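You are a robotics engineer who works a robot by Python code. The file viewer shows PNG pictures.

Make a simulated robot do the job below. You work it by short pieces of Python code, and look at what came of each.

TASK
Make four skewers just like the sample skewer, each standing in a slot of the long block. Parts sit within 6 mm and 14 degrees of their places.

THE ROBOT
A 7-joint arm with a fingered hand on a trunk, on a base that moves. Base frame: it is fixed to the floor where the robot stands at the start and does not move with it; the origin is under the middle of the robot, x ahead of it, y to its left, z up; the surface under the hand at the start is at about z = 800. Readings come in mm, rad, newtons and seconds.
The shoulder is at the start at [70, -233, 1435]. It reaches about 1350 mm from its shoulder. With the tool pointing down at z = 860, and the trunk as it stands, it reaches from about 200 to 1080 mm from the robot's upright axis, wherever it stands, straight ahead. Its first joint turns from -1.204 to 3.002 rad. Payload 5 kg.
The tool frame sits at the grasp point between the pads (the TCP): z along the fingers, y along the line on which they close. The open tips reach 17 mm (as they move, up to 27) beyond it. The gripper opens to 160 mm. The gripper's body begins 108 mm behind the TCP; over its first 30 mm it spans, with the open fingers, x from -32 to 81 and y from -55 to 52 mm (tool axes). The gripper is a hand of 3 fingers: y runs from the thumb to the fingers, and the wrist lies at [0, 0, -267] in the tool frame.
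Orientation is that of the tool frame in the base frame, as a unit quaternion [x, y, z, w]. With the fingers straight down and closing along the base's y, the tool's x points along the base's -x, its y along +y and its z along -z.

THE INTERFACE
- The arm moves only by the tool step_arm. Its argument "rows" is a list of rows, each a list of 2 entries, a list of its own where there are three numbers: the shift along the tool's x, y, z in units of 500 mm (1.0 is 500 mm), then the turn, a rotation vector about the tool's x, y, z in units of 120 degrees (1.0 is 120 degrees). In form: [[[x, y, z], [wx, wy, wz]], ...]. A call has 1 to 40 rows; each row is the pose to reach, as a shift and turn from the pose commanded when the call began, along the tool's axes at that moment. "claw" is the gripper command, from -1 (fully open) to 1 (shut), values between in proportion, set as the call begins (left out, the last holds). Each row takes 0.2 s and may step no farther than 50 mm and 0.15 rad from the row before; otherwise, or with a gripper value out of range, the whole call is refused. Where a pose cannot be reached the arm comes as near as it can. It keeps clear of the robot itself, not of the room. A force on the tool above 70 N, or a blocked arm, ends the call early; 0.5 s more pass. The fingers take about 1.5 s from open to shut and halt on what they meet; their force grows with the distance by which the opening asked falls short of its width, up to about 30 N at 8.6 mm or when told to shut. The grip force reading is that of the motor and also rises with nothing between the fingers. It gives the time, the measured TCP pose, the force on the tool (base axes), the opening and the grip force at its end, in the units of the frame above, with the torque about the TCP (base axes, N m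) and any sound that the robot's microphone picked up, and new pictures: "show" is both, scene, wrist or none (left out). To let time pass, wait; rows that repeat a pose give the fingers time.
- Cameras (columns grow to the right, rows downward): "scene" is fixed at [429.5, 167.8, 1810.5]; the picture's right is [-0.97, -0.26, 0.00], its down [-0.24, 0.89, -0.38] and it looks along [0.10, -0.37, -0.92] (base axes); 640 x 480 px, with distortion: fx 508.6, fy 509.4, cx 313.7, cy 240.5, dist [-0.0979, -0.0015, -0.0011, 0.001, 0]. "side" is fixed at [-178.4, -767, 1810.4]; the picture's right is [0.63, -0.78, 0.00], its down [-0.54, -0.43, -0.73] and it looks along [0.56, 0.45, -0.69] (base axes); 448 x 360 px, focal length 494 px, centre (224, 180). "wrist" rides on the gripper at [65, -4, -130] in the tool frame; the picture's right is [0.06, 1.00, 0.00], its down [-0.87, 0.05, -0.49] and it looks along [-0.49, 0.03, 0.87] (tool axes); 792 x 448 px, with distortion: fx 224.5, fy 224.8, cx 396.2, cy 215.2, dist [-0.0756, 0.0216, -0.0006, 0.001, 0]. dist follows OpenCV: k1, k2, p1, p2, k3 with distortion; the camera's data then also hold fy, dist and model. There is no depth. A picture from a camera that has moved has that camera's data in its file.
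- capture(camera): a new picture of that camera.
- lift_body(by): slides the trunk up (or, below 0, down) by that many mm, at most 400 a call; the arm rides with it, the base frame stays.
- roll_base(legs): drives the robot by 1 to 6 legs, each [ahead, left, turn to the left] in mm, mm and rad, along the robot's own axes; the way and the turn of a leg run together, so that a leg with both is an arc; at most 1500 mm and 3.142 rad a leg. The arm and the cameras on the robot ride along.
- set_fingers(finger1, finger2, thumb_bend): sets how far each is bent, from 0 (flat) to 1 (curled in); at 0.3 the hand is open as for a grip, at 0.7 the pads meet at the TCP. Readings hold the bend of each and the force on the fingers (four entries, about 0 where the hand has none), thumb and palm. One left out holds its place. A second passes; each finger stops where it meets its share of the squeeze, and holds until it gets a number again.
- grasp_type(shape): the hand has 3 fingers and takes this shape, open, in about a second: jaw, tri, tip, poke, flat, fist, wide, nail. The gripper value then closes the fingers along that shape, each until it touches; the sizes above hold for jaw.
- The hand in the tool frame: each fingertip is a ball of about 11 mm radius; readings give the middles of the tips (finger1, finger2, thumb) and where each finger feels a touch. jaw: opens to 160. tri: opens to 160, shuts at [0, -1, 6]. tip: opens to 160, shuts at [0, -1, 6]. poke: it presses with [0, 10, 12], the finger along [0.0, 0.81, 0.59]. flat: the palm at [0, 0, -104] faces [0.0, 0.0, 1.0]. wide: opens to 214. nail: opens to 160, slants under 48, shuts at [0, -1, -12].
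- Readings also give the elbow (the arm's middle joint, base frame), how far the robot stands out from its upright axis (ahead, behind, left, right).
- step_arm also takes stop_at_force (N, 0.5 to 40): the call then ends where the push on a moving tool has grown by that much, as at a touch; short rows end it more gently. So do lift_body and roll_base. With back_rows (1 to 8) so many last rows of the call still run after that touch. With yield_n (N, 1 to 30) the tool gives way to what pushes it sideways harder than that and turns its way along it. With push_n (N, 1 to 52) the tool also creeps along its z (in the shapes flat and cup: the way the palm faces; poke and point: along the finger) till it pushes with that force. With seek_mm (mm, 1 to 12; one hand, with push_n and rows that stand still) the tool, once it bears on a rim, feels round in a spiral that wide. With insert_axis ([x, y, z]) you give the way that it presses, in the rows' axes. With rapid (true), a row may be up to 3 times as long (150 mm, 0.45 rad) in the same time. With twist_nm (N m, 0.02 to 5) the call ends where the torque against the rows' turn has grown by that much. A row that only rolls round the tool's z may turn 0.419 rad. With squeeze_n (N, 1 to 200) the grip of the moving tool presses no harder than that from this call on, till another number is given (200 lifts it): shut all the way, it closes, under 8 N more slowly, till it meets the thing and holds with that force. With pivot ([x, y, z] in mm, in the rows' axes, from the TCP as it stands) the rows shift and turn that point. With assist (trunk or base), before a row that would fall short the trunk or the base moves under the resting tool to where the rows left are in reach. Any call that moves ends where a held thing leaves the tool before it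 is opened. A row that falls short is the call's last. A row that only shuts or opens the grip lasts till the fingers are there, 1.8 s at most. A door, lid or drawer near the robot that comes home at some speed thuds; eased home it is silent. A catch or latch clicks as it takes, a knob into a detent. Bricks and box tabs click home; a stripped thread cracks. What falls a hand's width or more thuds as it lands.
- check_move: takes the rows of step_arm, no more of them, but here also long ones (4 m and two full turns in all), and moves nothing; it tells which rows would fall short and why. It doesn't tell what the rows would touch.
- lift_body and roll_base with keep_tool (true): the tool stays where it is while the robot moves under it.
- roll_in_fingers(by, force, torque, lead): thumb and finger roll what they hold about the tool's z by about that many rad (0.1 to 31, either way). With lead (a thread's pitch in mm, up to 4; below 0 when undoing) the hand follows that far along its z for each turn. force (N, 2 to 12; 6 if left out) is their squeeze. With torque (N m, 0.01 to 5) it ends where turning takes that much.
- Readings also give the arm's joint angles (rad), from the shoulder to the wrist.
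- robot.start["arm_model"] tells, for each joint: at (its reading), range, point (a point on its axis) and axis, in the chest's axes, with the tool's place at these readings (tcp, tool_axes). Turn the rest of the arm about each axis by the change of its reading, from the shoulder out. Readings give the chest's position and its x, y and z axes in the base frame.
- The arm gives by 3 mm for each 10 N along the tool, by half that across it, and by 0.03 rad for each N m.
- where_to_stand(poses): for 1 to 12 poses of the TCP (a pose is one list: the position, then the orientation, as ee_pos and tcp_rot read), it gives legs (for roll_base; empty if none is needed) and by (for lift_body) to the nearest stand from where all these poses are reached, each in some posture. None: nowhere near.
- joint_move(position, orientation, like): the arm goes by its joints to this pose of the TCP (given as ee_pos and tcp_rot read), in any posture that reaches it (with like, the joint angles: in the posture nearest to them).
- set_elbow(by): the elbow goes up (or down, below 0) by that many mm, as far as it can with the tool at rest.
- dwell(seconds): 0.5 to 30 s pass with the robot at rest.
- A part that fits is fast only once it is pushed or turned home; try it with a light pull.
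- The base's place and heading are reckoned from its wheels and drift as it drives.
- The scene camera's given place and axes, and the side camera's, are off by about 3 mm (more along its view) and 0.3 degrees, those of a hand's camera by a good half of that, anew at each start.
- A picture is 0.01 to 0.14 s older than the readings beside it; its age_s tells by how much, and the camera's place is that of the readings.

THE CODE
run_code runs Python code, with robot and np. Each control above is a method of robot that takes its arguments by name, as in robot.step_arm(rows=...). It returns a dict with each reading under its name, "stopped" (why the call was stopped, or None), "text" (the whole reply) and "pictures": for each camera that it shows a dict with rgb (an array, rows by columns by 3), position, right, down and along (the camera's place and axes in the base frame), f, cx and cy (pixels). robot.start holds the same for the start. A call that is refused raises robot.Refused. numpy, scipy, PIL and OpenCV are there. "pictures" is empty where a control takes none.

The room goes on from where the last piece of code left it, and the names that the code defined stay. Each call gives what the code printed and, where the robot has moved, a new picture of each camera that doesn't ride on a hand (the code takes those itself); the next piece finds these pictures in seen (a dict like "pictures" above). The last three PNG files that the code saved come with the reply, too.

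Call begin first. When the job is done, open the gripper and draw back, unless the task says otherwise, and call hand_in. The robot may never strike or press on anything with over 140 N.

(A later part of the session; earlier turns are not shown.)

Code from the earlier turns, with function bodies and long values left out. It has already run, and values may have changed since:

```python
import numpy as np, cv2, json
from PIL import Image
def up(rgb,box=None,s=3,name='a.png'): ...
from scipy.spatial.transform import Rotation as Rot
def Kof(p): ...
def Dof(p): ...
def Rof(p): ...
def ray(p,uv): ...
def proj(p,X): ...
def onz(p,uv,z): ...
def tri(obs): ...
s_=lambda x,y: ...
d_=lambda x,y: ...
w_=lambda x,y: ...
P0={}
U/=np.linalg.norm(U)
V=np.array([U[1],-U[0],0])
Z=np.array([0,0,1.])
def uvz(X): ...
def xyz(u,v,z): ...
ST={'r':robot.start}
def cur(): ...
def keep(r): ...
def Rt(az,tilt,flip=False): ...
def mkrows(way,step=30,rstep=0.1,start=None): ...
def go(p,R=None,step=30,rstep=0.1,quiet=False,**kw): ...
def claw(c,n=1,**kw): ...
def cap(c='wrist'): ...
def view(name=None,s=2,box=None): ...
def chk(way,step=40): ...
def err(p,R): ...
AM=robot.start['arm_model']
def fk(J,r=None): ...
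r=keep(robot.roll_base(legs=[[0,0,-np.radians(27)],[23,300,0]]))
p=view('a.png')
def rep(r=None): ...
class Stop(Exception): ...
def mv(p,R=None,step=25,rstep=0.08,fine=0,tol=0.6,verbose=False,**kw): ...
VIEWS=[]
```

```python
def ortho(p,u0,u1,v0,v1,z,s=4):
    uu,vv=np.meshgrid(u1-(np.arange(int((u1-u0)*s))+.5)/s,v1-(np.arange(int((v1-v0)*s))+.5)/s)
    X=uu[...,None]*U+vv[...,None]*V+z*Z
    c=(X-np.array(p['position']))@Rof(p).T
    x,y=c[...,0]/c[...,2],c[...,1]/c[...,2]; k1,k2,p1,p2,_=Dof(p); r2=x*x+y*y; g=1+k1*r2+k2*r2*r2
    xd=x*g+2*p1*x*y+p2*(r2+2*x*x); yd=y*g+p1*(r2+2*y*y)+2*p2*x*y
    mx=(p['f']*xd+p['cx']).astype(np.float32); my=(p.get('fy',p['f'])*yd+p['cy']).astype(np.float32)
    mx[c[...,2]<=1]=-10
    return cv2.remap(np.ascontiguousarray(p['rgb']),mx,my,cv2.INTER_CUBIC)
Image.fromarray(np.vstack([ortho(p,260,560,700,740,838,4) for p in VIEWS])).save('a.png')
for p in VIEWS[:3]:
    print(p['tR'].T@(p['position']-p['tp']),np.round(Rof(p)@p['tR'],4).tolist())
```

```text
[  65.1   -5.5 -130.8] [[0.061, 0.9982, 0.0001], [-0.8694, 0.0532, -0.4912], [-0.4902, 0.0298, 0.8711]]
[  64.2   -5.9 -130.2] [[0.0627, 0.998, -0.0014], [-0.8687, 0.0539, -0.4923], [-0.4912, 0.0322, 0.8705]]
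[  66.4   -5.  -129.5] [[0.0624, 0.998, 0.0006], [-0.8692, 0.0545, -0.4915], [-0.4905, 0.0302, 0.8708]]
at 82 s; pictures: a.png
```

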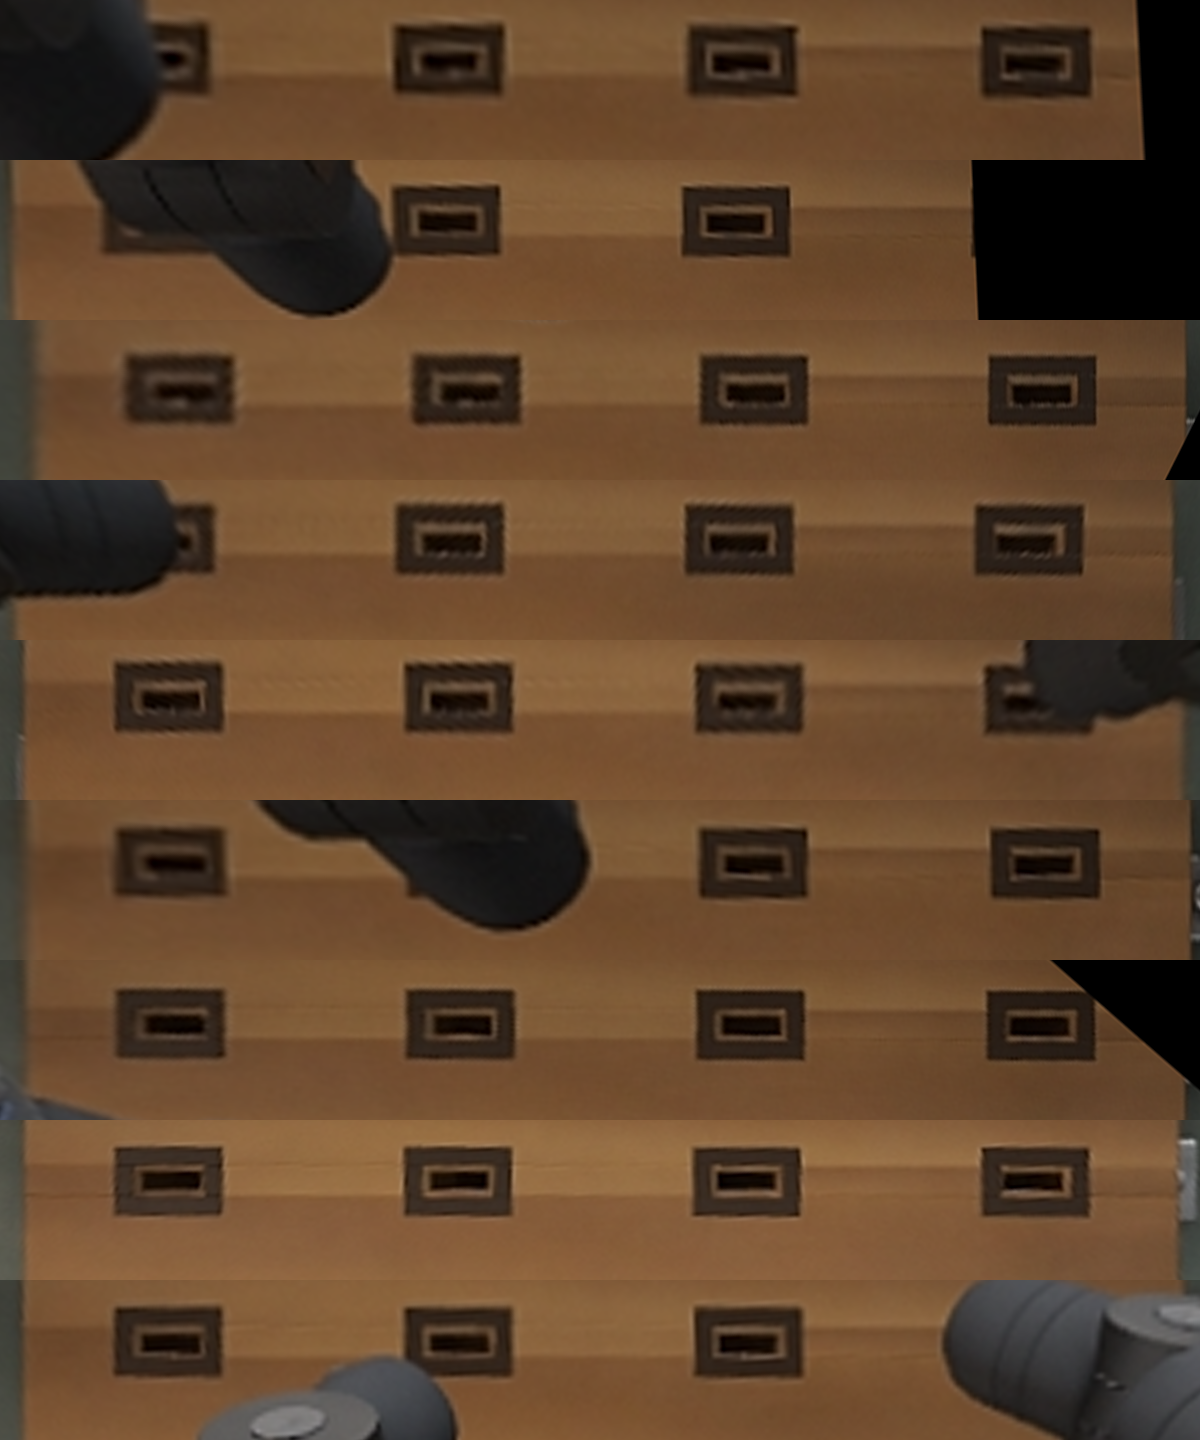

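```python
from scipy.optimize import least_squares
def slotc(p,uc,vc,z=838,s=5):
    im=ortho(p,uc-22,uc+22,vc-16,vc+16,z,s).astype(np.float32)[...,0]
    H,W=int(23*s),int(33*s); T=np.ones((H,W),np.float32); T[3*s:H-3*s,3*s:W-3*s]=0
    M=np.ones((H,W),np.float32); M[6*s:H-6*s,6*s:W-6*s]=0
    res=cv2.matchTemplate(im,T,cv2.TM_CCOEFF_NORMED,mask=M); res[~np.isfinite(res)]=0
    _,mx,_,loc=cv2.minMaxLoc(res)
    return np.array([uc+22-(loc[0]+W/2)/s,vc+16-(loc[1]+H/2)/s]),mx
OB=[]
for i,p in enumerate(VIEWS):
    for k,uc in enumerate([301,373,445,518]):
        c,m=slotc(p,uc,724.5)
        if m>0.88: OB.append((i,k,proj(p,xyz(c[0],c[1],838))))
        print(i,k,c,round(m,2),end=' | ')
    print()
def adj(p,x):
    q=dict(p); R=Rof(p); q['position']=np.array(p['position'])+R.T@x[:3]
    R2=Rot.from_rotvec(x[3:6]).as_matrix()@R; q['right'],q['down'],q['along']=R2; return q
def resid(x):
    cal=x[:6]; u0,du,v0,dv,z=x[6:11]; pv=x[11:].reshape(-1,6); out=[]
    for i,k,uv in OB:
        q=adj(VIEWS[i],cal+pv[i]); out+=list((proj(q,xyz(u0+du*k,v0+dv*k,z))-uv)/0.2)
    out+=list(cal[:3]/1.8)+list(cal[3:]/0.003)+list(pv[:,:3].ravel()/0.8)+list(pv[:,3:].ravel()/0.002)
    return np.array(out)
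x0=np.r_[np.zeros(6),301,72.3,724.5,0,838,np.zeros(6*len(VIEWS))]
sol=least_squares(resid,x0,x_scale='jac'); x=sol.x
cov=np.linalg.inv(sol.jac.T@sol.jac); sd=np.sqrt(np.diag(cov))
print('cal',x[:3],np.degrees(x[3:6]).round(2).tolist(),'sd',sd[:3],np.degrees(sd[3:6]).round(2).tolist()); print(x[6:11].round(2).tolist(),sd[6:11].round(2).tolist(),2*sol.cost,len(OB))
print(x[11:].reshape(-1,6)*[1,1,1,1000,1000,1000])
for i in range(3):
    r=keep(robot.dwell(seconds=0.5)); p=cap(); q,Q=cur(); print(q,p['position'],Q.T@(p['position']-q),slotc(p,373,724.5))
```

```text
0 0 [300.9 724.4] 0.93 | 0 1 [374.3 724.6] 0.92 | 0 2 [447.7 725. ] 0.91 | 0 3 [521.3 725.2] 0.4 | 
1 0 [303.1 724.6] 0.33 | 1 1 [375.9 724.6] 0.94 | 1 2 [448.1 724.8] 0.84 | 1 3 [520.9 725.2] 0.37 | 
2 0 [299.3 722.2] 0.95 | 2 1 [371.5 722.4] 0.94 | 2 2 [443.3 722.4] 0.93 | 2 3 [515.3 722.6] 0.91 | 
3 0 [302.7 724.8] 0.93 | 3 1 [375.1 725. ] 0.93 | 3 2 [447.5 725. ] 0.93 | 3 3 [520.3 725.2] 0.41 | 
4 0 [300.1 725.2] 0.59 | 4 1 [372.7 725.2] 0.93 | 4 2 [445.3 725.4] 0.93 | 4 3 [517.9 725.6] 0.93 | 
5 0 [298.5 724. ] 0.94 | 5 1 [371.7 724. ] 0.93 | 5 2 [444.5 724.2] 0.22 | 5 3 [517.5 724.4] 0.91 | 
6 0 [299.9 723.4] 0.72 | 6 1 [372.3 723.6] 0.95 | 6 2 [444.9 723.8] 0.94 | 6 3 [517.5 724. ] 0.93 | 
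7 0 [301.1 724.4] 0.94 | 7 1 [373.3 724.4] 0.95 | 7 2 [445.5 724.6] 0.95 | 7 3 [517.9 724.6] 0.94 | 
8 0 [306.5 720. ] 0.2 | 8 1 [372.7 724.4] 0.93 | 8 2 [445.3 724.4] 0.85 | 8 3 [518.1 724.4] 0.93 | 
cal [-0.5 -0.4 -2.9] [-0.04, -0.09, -0.0] sd [0.6 0.8 1.1] [0.11, 0.12, 0.14]
[297.65, 74.87, 726.69, 0.08, 832.87] [0.77, 0.51, 0.75, 0.22, 1.6] 22.561742445893778 26
[[ 0.2  0.1 -0.   0.1 -0.7  0.4]
 [ 0.5 -1.  -0.4 -1.5 -0.4 -0.9]
 [-0.2  0.9  0.1  1.8  0.   0.5]
 [-0.7 -0.3 -0.7 -0.8  1.4  0.1]
 [ 0.5 -0.5 -0.3 -0.8 -1.1  0.5]
 [-0.4  0.5  1.   1.2  0.2  0.2]
 [-0.3 -0.1 -0.2 -0.2  0.3  0.5]
 [ 0.5  0.2 -1.  -0.5 -0.2 -0.8]
 [-0.2  0.2  0.8  0.5 -0.1 -0.6]]
[778.5 -99.4 920.4] [ 752.   -75.6 1062.9] [  64.3   -3.  -132. ] (array([372.7, 724.4]), 0.930683434009552)
[778.4 -99.5 920.4] [ 751.9  -75.6 1062.9] [  64.3   -3.1 -132.1] (array([372.7, 724.2]), 0.9311711192131042)
[778.4 -99.5 920.4] [ 751.9  -75.6 1062.9] [  64.3   -3.1 -132.1] (array([372.7, 724.2]), 0.930540919303894)
at 83 s; pictures: scene, side
```

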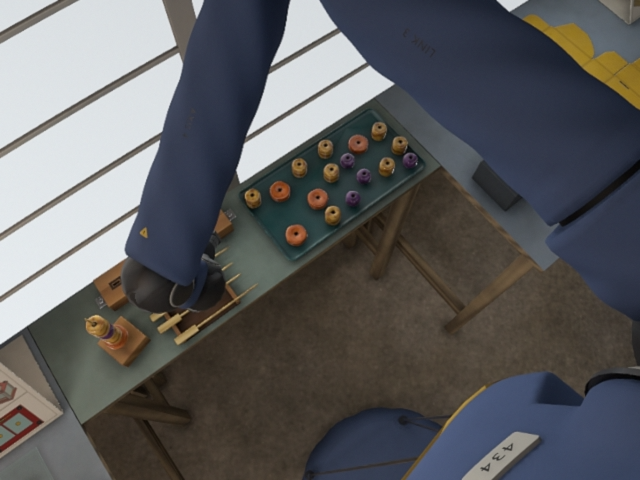

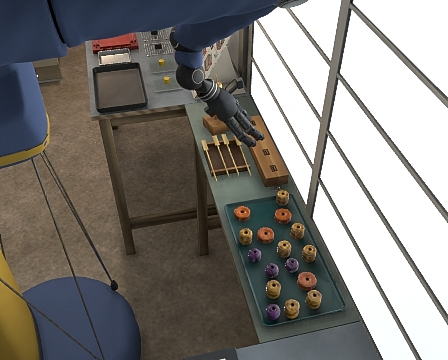

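```python
MT=np.mean([p['tR'].T@(p['position']-p['tp']) for p in VIEWS],0)
MR=Rot.from_matrix([Rof(p)@p['tR'] for p in VIEWS]).mean().as_matrix()
print(MT,np.std([p['tR'].T@(p['position']-p['tp']) for p in VIEWS],0))
def mix(p,w):
    q=dict(p); q['position']=(1-w)*np.array(p['position'])+w*(p['tp']+p['tR']@MT)
    R2=Rot.from_matrix([Rof(p),MR@p['tR'].T]).mean(weights=[1-w+1e-9,w+1e-9]).as_matrix(); q['right'],q['down'],q['along']=R2; return q
for w in [0,0.25,0.5,0.75,1]:
    VW=[mix(p,w) for p in VIEWS]
    def resid(x):
        cal=x[:6]; u0,du,v0,dv,z=x[6:11]; pv=x[11:].reshape(-1,6); out=[]
        for i,k,uv in OB:
            q=adj(VW[i],cal+pv[i]); out+=list((proj(q,xyz(u0+du*k,v0+dv*k,z))-uv)/0.1)
        out+=list(cal[:3]/1.8)+list(cal[3:]/0.003)+list(pv[:,:3].ravel()/0.6)+list(pv[:,3:].ravel()/0.0015)
        return np.array(out)
    sol=least_squares(resid,x0,x_scale='jac'); x=sol.x
    print(w,'cost',round(2*sol.cost,1),x[:3],np.degrees(x[3:6]).round(2).tolist(),x[6:11].round(2).tolist())
# IK study
RNG=np.array(AM['range'])
def fkz(J,dz):
    P,R=fk(J); return P+[0,0,dz],R
def ik(p,R,J0,dz=0,ez=None):
    def f(J):
        P,Q=fkz(J,dz); o=list((P[-1]-p)/10)+list(Rot.from_matrix(Q@R.T).as_rotvec()*30)+list(0.05*(J-J0))
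        if ez is not None: o.append((P[3][2]-ez)/200)
        return o
    s=least_squares(f,np.clip(J0,RNG[:,0]+.02,RNG[:,1]-.02),bounds=(RNG[:,0]+.01,RNG[:,1]-.01))
    P,Q=fkz(s.x,dz); return s.x,np.linalg.norm(P[-1]-p),np.degrees(Rot.from_matrix(Q@R.T).magnitude()),uvz(P[3]),uvz(P[4])
Jn=np.array(ST['r']['joint angles'])
for dz in [0,-150,-300]:
    for nm,p_,R_ in [('ins2',xyz(372,720,885),Rt(0,90,True)),('ins2b',xyz(372,720,885),Rt(20,90,True)),('ins4',xyz(520,720,885),Rt(35,90,True)),('pick',xyz(410,600,825),Rt(90,0))]:
        for ez in [1500+dz,1300+dz,1100+dz]:
            J,e,a,el,wr=ik(p_,R_,Jn,dz,ez); print(dz,nm,ez,J.round(2).tolist(),round(e,1),round(a,1),el.round(0),wr.round(0))
```

```text
[  64.9   -4.4 -130.6] [0.9 1.  0.8]
0 cost 43.2 [-0.6 -0.3 -3.4] [-0.02, -0.13, 0.01] [297.62, 74.9, 726.63, 0.06, 833.25]
0.25 cost 31.3 [-0.4 -0.1 -3.5] [-0.01, -0.08, -0.01] [297.79, 74.85, 726.46, 0.1, 833.66]
0.5 cost 24.6 [-0.2  0.1 -3.6] [-0.0, -0.03, -0.02] [297.97, 74.8, 726.28, 0.15, 834.08]
0.75 cost 23.3 [ 0.   0.3 -3.7] [0.0, 0.01, -0.04] [298.14, 74.75, 726.11, 0.2, 834.48]
1 cost 27.2 [ 0.2  0.5 -3.8] [0.01, 0.06, -0.05] [298.31, 74.7, 725.94, 0.25, 834.89]
0 ins2 1500 [1.38, 0.15, -2.56, 1.8, -0.19, -1.98, -1.94] 0.4 0.1 [ 121.  623. 1306.] [340. 491. 966.]
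0 ins2 1300 [1.36, 0.17, -2.52, 1.8, -0.26, -1.99, -1.9] 0.0 0.0 [ 111.  622. 1299.] [344. 491. 967.]
0 ins2 1100 [1.31, 0.22, -2.4, 1.79, -0.5, -2.0, -1.78] 1.0 0.3 [  81.  615. 1274.] [354. 493. 970.]
0 ins2b 1500 [1.37, 0.16, -2.56, 1.8, -1.1, -2.0, -1.1] 1.2 0.5 [ 112.  623. 1304.] [333. 494. 964.]
0 ins2b 1300 [1.37, 0.16, -2.56, 1.8, -1.1, -2.0, -1.1] 1.1 0.5 [ 112.  623. 1304.] [333. 494. 963.]
0 ins2b 1100 [1.37, 0.16, -2.56, 1.8, -1.1, -2.0, -1.1] 1.2 0.5 [ 112.  623. 1304.] [333. 494. 963.]
0 ins4 1500 [1.35, -0.05, -2.56, 1.62, -1.46, -1.99, -0.76] 8.5 2.5 [ 229.  601. 1291.] [448. 485. 944.]
0 ins4 1300 [1.35, -0.05, -2.56, 1.62, -1.46, -1.99, -0.76] 8.3 2.6 [ 229.  601. 1290.] [448. 486. 943.]
0 ins4 1100 [1.35, -0.05, -2.56, 1.62, -1.46, -1.99, -0.76] 8.1 2.6 [ 229.  600. 1289.] [448. 486. 943.]
0 pick 1500 [1.72, 0.15, -2.41, 1.83, -0.74, -0.04, 0.2] 0.0 0.0 [ 125.  637. 1499.] [ 411.  604. 1186.]
0 pick 1300 [1.31, 0.39, -1.79, 1.78, -1.3, -0.3, -0.02] 0.0 0.0 [   0.  616. 1300.] [ 409.  628. 1182.]
0 pick 1100 [1.17, 0.41, -1.59, 1.76, -1.46, -0.39, -0.06] 0.4 0.1 [ -13.  593. 1237.] [ 407.  636. 1178.]
-150 ins2 1350 [1.62, 0.19, -2.56, 2.06, 0.03, -2.0, -2.2] 2.2 0.7 [  98.  641. 1290.] [320. 496. 957.]
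-150 ins2 1150 [1.56, 0.27, -2.43, 2.06, -0.19, -2.0, -2.11] 2.6 0.8 [  56.  639. 1257.] [327. 496. 961.]
-150 ins2 950 [1.49, 0.33, -2.32, 2.05, -0.38, -2.0, -2.04] 3.7 1.2 [  25.  634. 1227.] [332. 498. 966.]
-150 ins2b 1350 [1.64, 0.21, -2.56, 2.09, -0.88, -1.93, -1.35] 0.1 0.0 [  86.  641. 1302.] [310. 494. 971.]
-150 ins2b 1150 [1.5, 0.35, -2.33, 2.07, -1.24, -2.0, -1.24] 0.3 0.1 [  14.  633. 1230.] [320. 497. 967.]
-150 ins2b 950 [1.48, 0.36, -2.3, 2.07, -1.27, -2.0, -1.24] 0.9 0.5 [   8.  631. 1222.] [322. 497. 968.]
-150 ins4 1350 [1.65, -0.04, -2.56, 1.92, -1.33, -1.86, -0.86] 0.1 0.0 [ 229.  623. 1304.] [431. 490. 954.]
-150 ins4 1150 [1.6, 0.01, -2.48, 1.91, -1.46, -1.9, -0.82] 0.4 0.1 [ 202.  629. 1279.] [435. 491. 950.]
-150 ins4 950 [1.59, 0.01, -2.48, 1.91, -1.46, -1.91, -0.83] 1.0 0.3 [ 199.  629. 1276.] [435. 491. 949.]
-150 pick 1350 [1.7, 0.36, -1.99, 1.95, -1.18, -0.02, 0.17] 0.0 0.0 [  19.  635. 1350.] [ 410.  602. 1186.]
-150 pick 1150 [1.47, 0.42, -1.69, 1.93, -1.46, -0.14, 0.11] 0.2 0.1 [ -11.  630. 1238.] [ 411.  613. 1185.]
-150 pick 950 [1.47, 0.42, -1.68, 1.93, -1.46, -0.14, 0.11] 0.7 0.2 [ -12.  630. 1236.] [ 410.  613. 1184.]
-300 ins2 1200 [2.24, -0.36, -2.56, 2.23, -1.46, -0.68, -0.24] 44.9 16.8 [ 374.  460. 1441.] [ 472.  405. 1030.]
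-300 ins2 1000 [2.24, -0.36, -2.56, 2.23, -1.46, -0.68, -0.24] 44.7 16.8 [ 374.  460. 1440.] [ 472.  405. 1029.]
-300 ins2 800 [2.24, -0.36, -2.56, 2.22, -1.46, -0.68, -0.24] 44.6 16.8 [ 374.  460. 1440.] [ 472.  405. 1029.]
-300 ins2b 1200 [1.72, 0.45, -2.23, 2.29, -1.12, -1.84, -1.48] 0.0 0.0 [ -39.  625. 1200.] [297. 490. 976.]
-300 ins2b 1000 [1.49, 0.56, -1.92, 2.28, -1.46, -1.88, -1.43] 0.5 0.2 [ -89.  611. 1089.] [303. 492. 974.]
-300 ins2b 800 [1.47, 0.56, -1.9, 2.28, -1.46, -1.89, -1.45] 1.5 0.5 [ -92.  609. 1081.] [303. 491. 974.]
-300 ins4 1200 [1.85, 0.06, -2.39, 2.12, -1.46, -1.75, -0.86] 0.3 0.1 [ 176.  620. 1270.] [426. 480. 955.]
-300 ins4 1000 [1.83, 0.07, -2.37, 2.12, -1.46, -1.75, -0.89] 1.2 0.4 [ 169.  622. 1264.] [426. 480. 955.]
-300 ins4 800 [1.82, 0.08, -2.36, 2.12, -1.46, -1.76, -0.91] 2.1 0.7 [ 163.  624. 1257.] [426. 480. 955.]
-300 pick 1200 [1.74, 0.42, -1.69, 2.01, -1.46, 0.12, 0.19] 0.1 0.0 [ -14.  626. 1229.] [ 408.  589. 1185.]
-300 pick 1000 [1.74, 0.42, -1.69, 2.01, -1.46, 0.12, 0.19] 0.5 0.1 [ -15.  626. 1228.] [ 407.  589. 1185.]
-300 pick 800 [1.74, 0.42, -1.69, 2.01, -1.46, 0.12, 0.19] 1.0 0.3 [ -16.  626. 1226.] [ 406.  590. 1184.]
at 83 s; pictures: none, as the robot has not moved
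```

```python
CAL=np.array([-0.1,0.2,-3.65,0,0,-0.0005]); WMIX=0.65
SL=[xyz(298.1+74.77*k,726.2+0.17*k,834.3) for k in range(4)]
def fix(p): 
    q=adj(mix(p,WMIX),CAL); return q
VIEWS=[fix(p) for p in VIEWS]
def view(name=None,s=2,box=None):
    p=dict(cap()); p['tp'],p['tR']=cur(); p['tips']=np.array(ST['r']['fingertips']); p=fix(p); VIEWS.append(p)
    if name: up(p['rgb'],box,s,name)
    return p
def ik2(p,R,J0,off):
    mid=RNG.mean(1); half=(RNG[:,1]-RNG[:,0])/2
    def f(J):
        P,Q=fk(J); P=P+off; m=np.minimum(J-RNG[:,0],RNG[:,1]-J)
        return list((P[-1]-p)/3)+list(Rot.from_matrix(Q@R.T).as_rotvec()*100)+list(0.1*(J-J0))+list(np.maximum(0,0.5-m))
    s=least_squares(f,np.clip(J0,RNG[:,0]+.02,RNG[:,1]-.02),bounds=(RNG[:,0]+.01,RNG[:,1]-.01))
    J=s.x;P,Q=fk(J);P=P+off
    return J,np.linalg.norm(P[-1]-p),np.minimum(J-RNG[:,0],RNG[:,1]-J).min(),uvz(P[3])
poses=[('ins1',xyz(298,720,885),Rt(0,90,True)),('ins3',xyz(448,720,885),Rt(0,90,True)),('ins4',xyz(520,720,885),Rt(35,90,True)),('pick',xyz(410,600,825),Rt(90,0)),('thr',xyz(520,720,1040),Rt(30,15)),('tray',xyz(-150,680,825),Rt(0,15))]
for dv in [-120,-230]:
  for dz in [0,-150,-300]:
    print(dv,dz,end=': ')
    for nm,p_,R_ in poses:
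        J,e,m,el=ik2(p_,R_,Jn,xyz(0,dv,dz)); print(nm,'e%.0f m%.2f'%(e,m),end=' | ')
        if nm=='ins3': s_ins=(J.round(2).tolist(),el.round(0))
    print(s_ins)
```

```text
-120 0: ins1 e0 m0.17 | ins3 e0 m0.22 | ins4 e45 m0.01 | pick e0 m0.44 | thr e0 m0.48 | tray e0 m0.59 | ([1.28, 0.12, -2.24, 1.46, -0.99, -1.79, -1.43], array([ 144.,  487., 1260.]))
-120 -150: ins1 e0 m0.16 | ins3 e0 m0.20 | ins4 e28 m0.01 | pick e0 m0.42 | thr e0 m0.46 | tray e0 m0.44 | ([1.44, 0.27, -2.12, 1.76, -0.73, -1.81, -1.84], array([  65.,  513., 1201.]))
-120 -300: ins1 e0 m0.25 | ins3 e23 m0.01 | ins4 e24 m0.01 | pick e0 m0.40 | thr e0 m0.43 | tray e0 m0.23 | ([2.02, -0.18, -2.56, 1.88, -1.46, -1.01, -0.57], array([ 293.,  438., 1353.]))
-230 0: ins1 e9 m0.01 | ins3 e0 m0.06 | ins4 e9 m0.01 | pick e0 m0.43 | thr e0 m0.47 | tray e0 m0.57 | ([1.4, 0.01, -2.51, 1.28, -0.6, -1.5, -1.59], array([ 199.,  386., 1320.]))
-230 -150: ins1 e0 m0.05 | ins3 e0 m0.27 | ins4 e8 m0.01 | pick e0 m0.40 | thr e0 m0.43 | tray e0 m0.48 | ([1.55, 0.13, -2.29, 1.51, -0.98, -1.55, -1.44], array([ 143.,  407., 1258.]))
-230 -300: ins1 e0 m0.18 | ins3 e0 m0.45 | ins4 e0 m0.01 | pick e0 m0.37 | thr e0 m0.38 | tray e0 m0.31 | ([1.64, 0.29, -2.05, 1.69, -0.97, -1.55, -1.71], array([  56.,  410., 1167.]))
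at 83 s; pictures: none, as the robot has not moved
```

```python
AP=np.array(AM['point']);AX=np.array(AM['axis']);AX/=np.linalg.norm(AX,axis=1)[:,None];AT=np.array(AM['at'])
def fkj(J,C,c):
    Rr=np.eye(3);t=np.zeros(3);pts=np.zeros((8,3));axs=np.zeros((7,3))
    for i in range(7):
        pt=Rr@AP[i]+t; ax=Rr@AX[i]; pts[i]=pt; axs[i]=ax
        Q=cv2.Rodrigues(ax*(J[i]-AT[i]))[0]; Rr=Q@Rr; t=Q@(t-pt)+pt
    pts[7]=Rr@np.array(AM['tcp'])+t
    pts=pts@C.T+c; axs=axs@C.T
    Jc=np.vstack([np.cross(axs,pts[7]-pts[:7]).T/300,axs.T])
    return pts,C@Rr@np.array(AM['tool_axes']).T,Jc
def newton(p,R,J,C,c,fixed=2):
    J=J.copy(); idx=[i for i in range(7) if i!=fixed]
    for it in range(60):
        P,Q,Jc=fkj(J,C,c); e=np.r_[(p-P[7])/300,cv2.Rodrigues(R@Q.T)[0].ravel()]
        if np.linalg.norm(e)<2e-3: return J,P
        A=Jc[:,idx]; d=A.T@np.linalg.solve(A@A.T+1e-3*np.eye(6),e); J[idx]+=d*min(1,0.3/np.abs(d).max())
    return None,None
def best(p,R,off,J0):
    C=np.array(ST['r']['chest axes']).T; c=np.array(ST['r']['chest position'])+off; b=(-9,None,None)
    for j3 in np.arange(-2.5,-0.4,0.15):
        J=J0.copy();J[2]=j3;J,P=newton(p,R,J,C,c)
        if J is None: continue
        m=np.minimum(J-RNG[:,0],RNG[:,1]-J).min()
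        if m>b[0]: b=(m,J,uvz(P[3]))
    return b
Jh=np.array([1.64,0.29,-2.05,1.69,-0.97,-1.55,-1.71]);Jv=np.array([1.7,0.36,-1.99,1.95,-1.18,-0.02,0.17])
for du,dv in [(0,-120),(0,-230),(100,-230),(-100,-230)]:
  for dz in [0,-150,-300]:
    print(du,dv,dz,end=': ')
    for nm,p_,R_ in poses:
        m,J,el=best(p_,R_,xyz(du,dv,dz),Jh if nm[0]=='i' else Jv); print(nm,'%.2f'%m,end=' | ')
        if nm=='ins4' and J is not None: s_ins=(J.round(2).tolist(),el.round(0))
    print(s_ins)
```

```text
0 -120 0: ins1 0.16 | ins3 0.22 | ins4 -0.71 | pick 0.40 | thr 0.47 | tray 0.62 | ([1.24, -0.03, -2.5, 1.18, -2.17, -2.2, -0.02], array([ 218.,  464., 1234.]))
0 -120 -150: ins1 0.20 | ins3 0.22 | ins4 -0.66 | pick 0.37 | thr 0.42 | tray 0.43 | ([1.52, 0.0, -2.5, 1.56, -2.13, -2.02, -0.1], array([ 205.,  505., 1234.]))
0 -120 -300: ins1 0.27 | ins3 0.24 | ins4 -0.81 | pick 0.37 | thr 0.37 | tray 0.25 | ([1.76, 0.0, -2.5, 1.78, -2.28, -1.88, 0.08], array([ 205.,  503., 1220.]))
0 -230 0: ins1 -0.71 | ins3 -0.82 | ins4 -1.01 | pick 0.39 | thr 0.46 | tray 0.61 | ([1.06, -0.06, -2.2, 0.52, -2.47, -2.76, 0.2], array([ 232.,  308., 1153.]))
0 -230 -150: ins1 0.07 | ins3 0.22 | ins4 -1.01 | pick 0.37 | thr 0.38 | tray 0.47 | ([1.43, -0.01, -2.5, 1.13, -2.47, -2.29, 0.32], array([ 209.,  387., 1184.]))
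0 -230 -300: ins1 0.07 | ins3 0.45 | ins4 -0.02 | pick 0.37 | thr 0.37 | tray 0.33 | ([1.76, 0.35, -2.5, 1.7, 0.78, -0.86, -3.02], array([   9.,  402., 1215.]))
100 -230 0: ins1 -0.67 | ins3 -0.75 | ins4 -0.86 | pick 0.40 | thr 0.47 | tray 0.64 | ([1.19, 0.06, -2.5, 0.84, -2.33, -2.5, 0.29], array([ 265.,  352., 1205.]))
100 -230 -150: ins1 -0.49 | ins3 0.07 | ins4 -0.87 | pick 0.37 | thr 0.38 | tray 0.48 | ([1.47, 0.15, -2.5, 1.3, -2.33, -2.32, 0.18], array([ 222.,  404., 1209.]))
100 -230 -300: ins1 -0.73 | ins3 0.22 | ins4 -0.74 | pick 0.35 | thr 0.37 | tray 0.32 | ([0.86, 0.71, -1.15, 1.81, 0.26, -0.49, -3.74], array([-86., 253., 861.]))
-100 -230 0: ins1 -0.78 | ins3 -9.00 | ins4 -0.00 | pick 0.37 | thr 0.36 | tray 0.58 | ([1.26, 0.08, -2.5, 1.08, 0.89, -0.77, -3.0], array([  57.,  369., 1242.]))
-100 -230 -150: ins1 0.22 | ins3 -0.01 | ins4 0.01 | pick 0.37 | thr 0.35 | tray 0.45 | ([1.51, 0.14, -2.5, 1.39, 0.82, -0.88, -3.0], array([  27.,  406., 1232.]))
-100 -230 -300: ins1 0.37 | ins3 0.44 | ins4 0.07 | pick 0.37 | thr 0.29 | tray 0.35 | ([1.78, 0.17, -2.5, 1.59, 0.63, -0.95, -2.82], array([   9.,  405., 1228.]))
at 83 s; pictures: none, as the robot has not moved
```

```python
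rng=np.random.default_rng(0)
def manifold(p,R,off,j3s=np.arange(-2.5,1.01,0.25)):
    C=np.array(ST['r']['chest axes']).T; c=np.array(ST['r']['chest position'])+off; out=[]
    for j3 in j3s:
        found=[]
        for t in range(6):
            J=np.array([rng.uniform(0,1.8),rng.uniform(0,1),j3,rng.uniform(1,2),0,0,rng.uniform(-2,1)])
            J,P=newton(p,R,J,C,c)
            if J is None: continue
            J=(J+np.pi)%(2*np.pi)-np.pi
            m=np.minimum(J-RNG[:,0],RNG[:,1]-J).min()
            if m>-0.05 and not any(np.abs(J-f).max()<0.1 for f in found): found.append(J); out.append((m,J,uvz(P[3]),uvz(P[4])))
    return out
for off in [(0,0,0),(0,-150,0),(0,-150,-150)]:
    print('OFF',off)
    for nm,p_,R_ in [poses[1],poses[2],poses[3]]:
        for m,J,el,wr in manifold(p_,R_,xyz(*off)): print(' ',nm,'%.2f'%m,J.round(2).tolist(),el.round(0),wr.round(0))
```

```text
OFF (0, 0, 0)
  ins3 0.05 [1.35, 0.06, -2.5, 1.72, -0.1, -1.96, -2.09] [ 167.  614. 1292.] [405. 489. 961.]
  ins3 0.09 [0.31, 0.22, -1.25, 1.6, 1.37, -0.35, 1.71] [ 32. 274. 918.] [443. 365. 853.]
  ins3 0.30 [0.15, 0.14, -1.0, 1.63, 1.17, -0.2, 1.63] [ 57. 190. 893.] [447. 361. 867.]
  ins3 0.42 [0.0, 0.02, -0.75, 1.66, 0.93, -0.06, 1.51] [108. 104. 882.] [448. 359. 879.]
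  ins3 0.24 [-0.13, -0.16, -0.5, 1.69, 0.65, 0.06, 1.36] [184.  24. 892.] [447. 359. 890.]
  ins3 0.03 [-0.21, -0.37, -0.25, 1.71, 0.33, 0.13, 1.18] [281. -33. 928.] [443. 360. 896.]
  ins4 -0.04 [1.15, 0.25, -2.5, 1.61, 1.51, -0.78, 2.5] [  58.  581. 1191.] [285. 477. 846.]
  ins4 0.13 [1.02, 0.37, -2.25, 1.63, 1.34, -0.63, 2.43] [  -7.  546. 1144.] [289. 463. 849.]
  ins4 0.29 [0.87, 0.44, -2.0, 1.66, 1.18, -0.5, 2.35] [ -53.  499. 1096.] [294. 452. 853.]
  ins4 0.44 [0.71, 0.49, -1.75, 1.68, 1.03, -0.39, 2.26] [ -82.  444. 1050.] [298. 443. 857.]
  ins4 0.59 [0.54, 0.49, -1.5, 1.69, 0.87, -0.3, 2.16] [ -95.  383. 1006.] [303. 437. 862.]
  ins4 0.76 [0.38, 0.46, -1.25, 1.71, 0.71, -0.22, 2.06] [-92. 317. 965.] [306. 432. 867.]
  ins4 0.79 [0.22, 0.39, -1.0, 1.72, 0.52, -0.16, 1.94] [-71. 244. 929.] [309. 428. 872.]
  ins4 0.67 [0.07, 0.27, -0.75, 1.73, 0.31, -0.11, 1.8] [-27. 168. 899.] [311. 426. 875.]
  ins4 0.51 [-0.04, 0.11, -0.5, 1.74, 0.07, -0.08, 1.64] [ 44.  94. 882.] [313. 425. 877.]
  ins4 0.31 [-0.12, -0.09, -0.25, 1.74, -0.19, -0.09, 1.46] [141.  35. 885.] [314. 424. 877.]
  ins4 0.08 [-0.15, -0.32, 0.0, 1.73, -0.46, -0.14, 1.29] [250.   4. 911.] [316. 423. 873.]
  pick 0.07 [1.77, 0.09, -2.5, 1.84, -0.65, -0.01, 0.25] [ 155.  631. 1525.] [ 410.  601. 1186.]
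  pick 0.32 [1.62, 0.24, -2.25, 1.82, -0.91, -0.1, 0.13] [  78.  641. 1449.] [ 411.  610. 1185.]
  pick 0.33 [1.46, 0.34, -2.0, 1.8, -1.14, -0.21, 0.04] [  26.  633. 1367.] [ 411.  619. 1184.]
  pick 0.13 [1.28, 0.39, -1.75, 1.77, -1.34, -0.32, -0.03] [  -3.  612. 1286.] [ 409.  629. 1181.]
OFF (0, -150, 0)
  ins3 0.07 [1.4, 0.08, -2.5, 1.48, -0.18, -1.68, -2.01] [ 162.  472. 1317.] [408. 464. 970.]
  ins3 0.23 [1.28, 0.07, -2.25, 1.35, -1.24, -1.73, -1.17] [ 170.  453. 1258.] [484. 468. 971.]
  ins3 0.01 [0.79, 0.25, -1.75, 1.3, 1.46, -0.81, 2.14] [  52.  329. 1049.] [411. 389. 828.]
  ins3 0.12 [0.65, 0.25, -1.5, 1.33, 1.34, -0.64, 2.05] [  44.  278. 1005.] [422. 377. 836.]
  ins3 0.25 [0.51, 0.22, -1.25, 1.36, 1.22, -0.47, 1.95] [ 51. 221. 964.] [432. 369. 846.]
  ins3 0.40 [0.37, 0.15, -1.0, 1.38, 1.07, -0.31, 1.84] [ 74. 158. 930.] [440. 363. 857.]
  ins3 0.44 [0.25, 0.04, -0.75, 1.42, 0.9, -0.16, 1.69] [117.  92. 906.] [446. 360. 870.]
  ins3 0.30 [0.15, -0.1, -0.5, 1.44, 0.69, -0.03, 1.53] [178.  30. 898.] [448. 359. 882.]
  ins3 0.13 [0.08, -0.27, -0.25, 1.47, 0.44, 0.06, 1.34] [255. -21. 909.] [447. 359. 891.]
  ins3 -0.05 [0.05, -0.45, 0.0, 1.48, 0.18, 0.12, 1.14] [336. -50. 940.] [443. 360. 895.]
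  ins4 0.05 [1.25, 0.25, -2.5, 1.36, 1.17, -0.76, 2.95] [  61.  453. 1240.] [276. 482. 873.]
  ins4 0.19 [1.13, 0.35, -2.25, 1.38, 1.07, -0.6, 2.81] [   9.  427. 1193.] [281. 467. 868.]
  ins4 0.32 [1.0, 0.41, -2.0, 1.4, 0.97, -0.47, 2.68] [ -28.  392. 1145.] [287. 455. 866.]
  ins4 0.45 [0.86, 0.45, -1.75, 1.42, 0.85, -0.36, 2.55] [ -52.  350. 1097.] [294. 445. 867.]
  ins4 0.58 [0.71, 0.45, -1.5, 1.44, 0.72, -0.26, 2.42] [ -62.  304. 1050.] [300. 437. 869.]
  ins4 0.72 [0.57, 0.42, -1.25, 1.45, 0.58, -0.18, 2.28] [ -58.  252. 1006.] [305. 432. 872.]
  ins4 0.76 [0.43, 0.36, -1.0, 1.47, 0.42, -0.11, 2.13] [-38. 197. 964.] [309. 428. 876.]
  ins4 0.66 [0.31, 0.26, -0.75, 1.48, 0.24, -0.07, 1.96] [ -0. 139. 929.] [311. 426. 879.]
  ins4 0.53 [0.21, 0.13, -0.5, 1.48, 0.04, -0.04, 1.78] [ 58.  83. 903.] [312. 424. 881.]
  ins4 0.36 [0.14, -0.04, -0.25, 1.48, -0.18, -0.06, 1.58] [135.  38. 894.] [313. 424. 880.]
  ins4 0.18 [0.12, -0.22, 0.0, 1.47, -0.4, -0.1, 1.38] [223.   9. 904.] [315. 424. 875.]
  ins4 0.01 [0.14, -0.39, 0.25, 1.45, -0.6, -0.18, 1.19] [306.   1. 931.] [319. 422. 869.]
  pick 0.07 [1.73, 0.11, -2.5, 1.52, -0.67, 0.2, 0.03] [ 144.  485. 1503.] [ 409.  581. 1184.]
  pick 0.32 [1.61, 0.23, -2.25, 1.49, -0.91, 0.09, -0.12] [  87.  491. 1443.] [ 411.  591. 1186.]
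  pick 0.36 [1.48, 0.31, -2.0, 1.46, -1.11, -0.04, -0.23] [  47.  486. 1377.] [ 409.  603. 1186.]
  pick 0.19 [1.33, 0.35, -1.75, 1.42, -1.28, -0.18, -0.32] [  24.  472. 1311.] [ 404.  616. 1184.]
  pick 0.03 [1.19, 0.36, -1.5, 1.39, -1.44, -0.34, -0.4] [  16.  451. 1246.] [ 398.  629. 1181.]
OFF (0, -150, -150)
  ins3 0.21 [1.37, 0.26, -2.0, 1.65, -1.14, -1.8, -1.53] [  72.  478. 1170.] [451. 475. 977.]
  ins3 -0.01 [0.78, 0.31, -1.5, 1.6, 1.47, -0.8, 1.78] [ 20. 332. 906.] [434. 387. 819.]
  ins3 0.15 [0.61, 0.27, -1.25, 1.63, 1.32, -0.65, 1.71] [ 29. 270. 850.] [440. 378. 829.]
  ins3 0.32 [0.45, 0.19, -1.0, 1.65, 1.15, -0.51, 1.61] [ 58. 199. 801.] [446. 371. 839.]
  ins3 0.46 [0.3, 0.06, -0.75, 1.68, 0.95, -0.37, 1.48] [112. 122. 766.] [451. 366. 851.]
  ins3 0.28 [0.18, -0.12, -0.5, 1.7, 0.72, -0.25, 1.33] [193.  43. 753.] [454. 362. 862.]
  ins3 0.06 [0.09, -0.34, -0.25, 1.72, 0.45, -0.16, 1.15] [294. -22. 773.] [454. 360. 871.]
  ins4 0.07 [1.48, 0.32, -2.5, 1.66, 1.13, -0.85, 2.91] [  28.  483. 1216.] [275. 490. 869.]
  ins4 0.23 [1.34, 0.43, -2.25, 1.67, 1.01, -0.73, 2.77] [ -32.  461. 1153.] [279. 478. 862.]
  ins4 0.36 [1.19, 0.51, -2.0, 1.68, 0.9, -0.63, 2.64] [ -72.  429. 1090.] [283. 467. 858.]
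  ins4 0.48 [1.02, 0.55, -1.75, 1.7, 0.78, -0.55, 2.52] [ -96.  390. 1028.] [288. 459. 857.]
  ins4 0.60 [0.85, 0.55, -1.5, 1.71, 0.66, -0.48, 2.41] [-105.  346.  968.] [293. 452. 856.]
  ins4 0.72 [0.68, 0.52, -1.25, 1.72, 0.53, -0.42, 2.28] [-99. 296. 909.] [297. 446. 856.]
  ins4 0.79 [0.52, 0.44, -1.0, 1.72, 0.39, -0.37, 2.15] [-75. 240. 853.] [301. 440. 856.]
  ins4 0.73 [0.38, 0.33, -0.75, 1.73, 0.22, -0.34, 2.0] [-29. 178. 802.] [305. 436. 857.]
  ins4 0.57 [0.26, 0.17, -0.5, 1.73, 0.02, -0.32, 1.83] [ 43. 113. 764.] [309. 433. 856.]
  ins4 0.36 [0.18, -0.04, -0.25, 1.73, -0.19, -0.33, 1.64] [141.  55. 748.] [314. 430. 854.]
  ins4 0.13 [0.14, -0.27, 0.0, 1.72, -0.41, -0.38, 1.44] [254.  16. 764.] [320. 427. 850.]
  pick 0.07 [1.97, 0.13, -2.5, 1.66, -0.67, 0.32, 0.1] [ 129.  457. 1483.] [ 407.  570. 1181.]
  pick 0.32 [1.84, 0.25, -2.25, 1.64, -0.95, 0.22, -0.03] [  69.  478. 1417.] [ 411.  579. 1184.]
  pick 0.29 [1.69, 0.34, -2.0, 1.61, -1.18, 0.1, -0.13] [  29.  486. 1343.] [ 411.  591. 1186.]
  pick 0.09 [1.54, 0.38, -1.75, 1.57, -1.38, -0.03, -0.2] [   8.  486. 1268.] [ 409.  603. 1186.]
at 83 s; pictures: none, as the robot has not moved
```

```python
def grid(im,u0,u1,v0,v1,s,st=20):
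    im=im.copy()
    for u in range(int(np.ceil(u0/st)*st),int(u1),st):
        x=int((u1-u)*s); cv2.line(im,(x,0),(x,8),(255,255,255),1); cv2.putText(im,str(u),(x-12,20),0,0.35,(255,255,255),1)
    for v in range(int(np.ceil(v0/st)*st),int(v1),st):
        y=int((v1-v)*s); cv2.line(im,(0,y),(8,y),(255,255,255),1); cv2.putText(im,str(v),(10,y+4),0,0.35,(255,255,255),1)
    return im
B=(280,520,535,685)
ims=[grid(ortho(VIEWS[i],*B,820,3),*B,3) for i in (1,2,5,6,7,8)]
Image.fromarray(np.vstack([np.hstack(ims[0:2]),np.hstack(ims[2:4]),np.hstack(ims[4:6])])).save('a.png')
for i in (1,2,5,6,7,8): print(i,uvz(VIEWS[i]['position']))
```

```text
1 [ 373.4  644.7 1063.5]
2 [ 303.4  599.5 1032.5]
5 [ 312.1  645.7 1094.5]
6 [ 337.8  687.9 1073.2]
7 [ 384.1  728.7 1074.3]
8 [ 394.4  645.2 1065.6]
at 83 s; pictures: a.png
```

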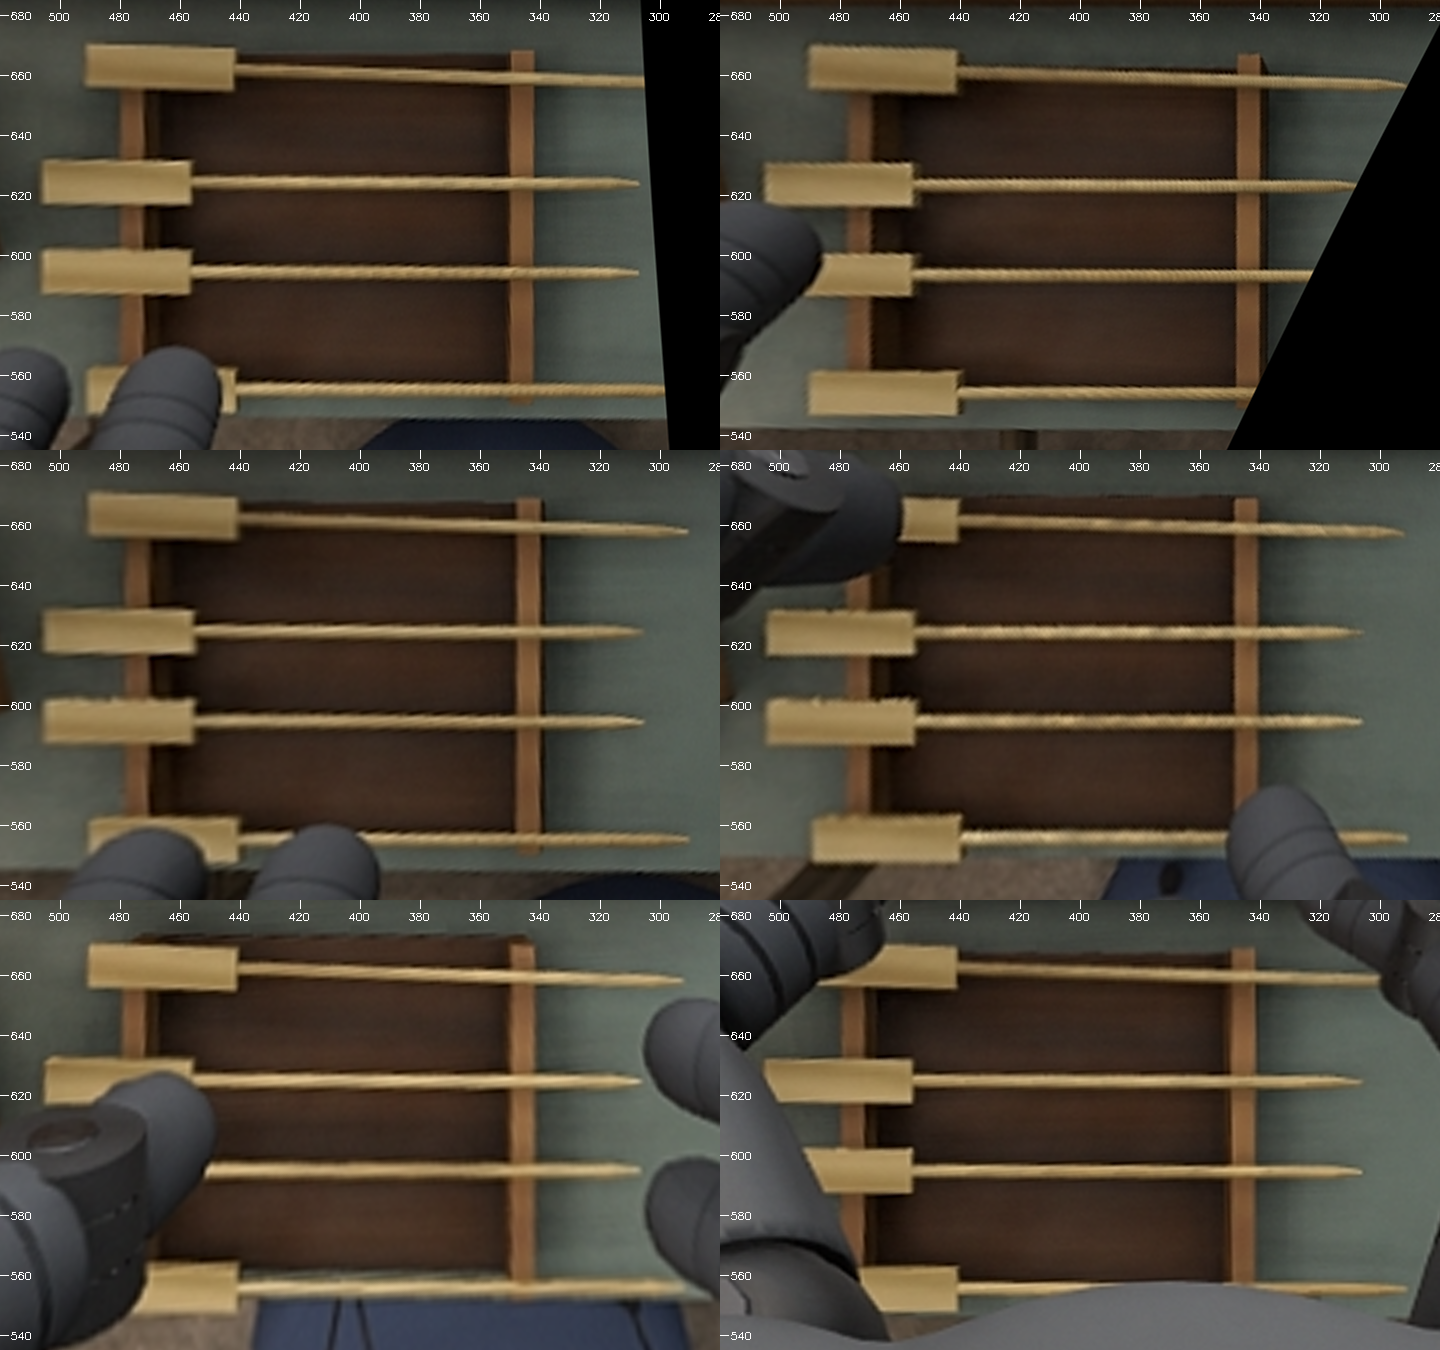

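```python
def cw(w): return float(1-w/80.0)
mv(xyz(390,640,960),Rt(0,0,True))
mv(xyz(400,580,940),Rt(90,0),claw=cw(18))
mv(xyz(405,553.5,862),Rt(90,0),fine=1,verbose=True); rep()
p=view('a.png',4,(250,50,550,300))
B=(340,510,530,620)
Image.fromarray(np.vstack([grid(ortho(p,*B,819,6),*B,6,10)])).save('b.png')
B=(240,640,560,790)
Image.fromarray(np.vstack([grid(ortho(VIEWS[7],*B,834.3,3),*B,3),grid(ortho(VIEWS[3],*B,834.3,3),*B,3)])).save('c.png')
print(uvz(p['position']),ST['r']['fingertips'])
```

```text
err [0.1 0.9 0. ] [-0.2  0.2 -0.1]
  err [0.2 0.6 0.5] [-0.2  0.2 -0.1]
t 92.2 uvz [404.8 552.9 861.5] F [-0.3  0.6 -0.7] w 18.5 grip 0.0 elb [  21.  635. 1386.] stop None J [1.471, 0.349, -1.976, 1.934, -1.194, -0.239, 0.162]
[338.4 558.1 995.3] [[14.9, 19.6, 6.4], [-15.3, 20.5, 5.6], [-0.1, -20.8, 4.6]]
at 92 s; pictures: scene, side, a.png, b.png, c.png
```

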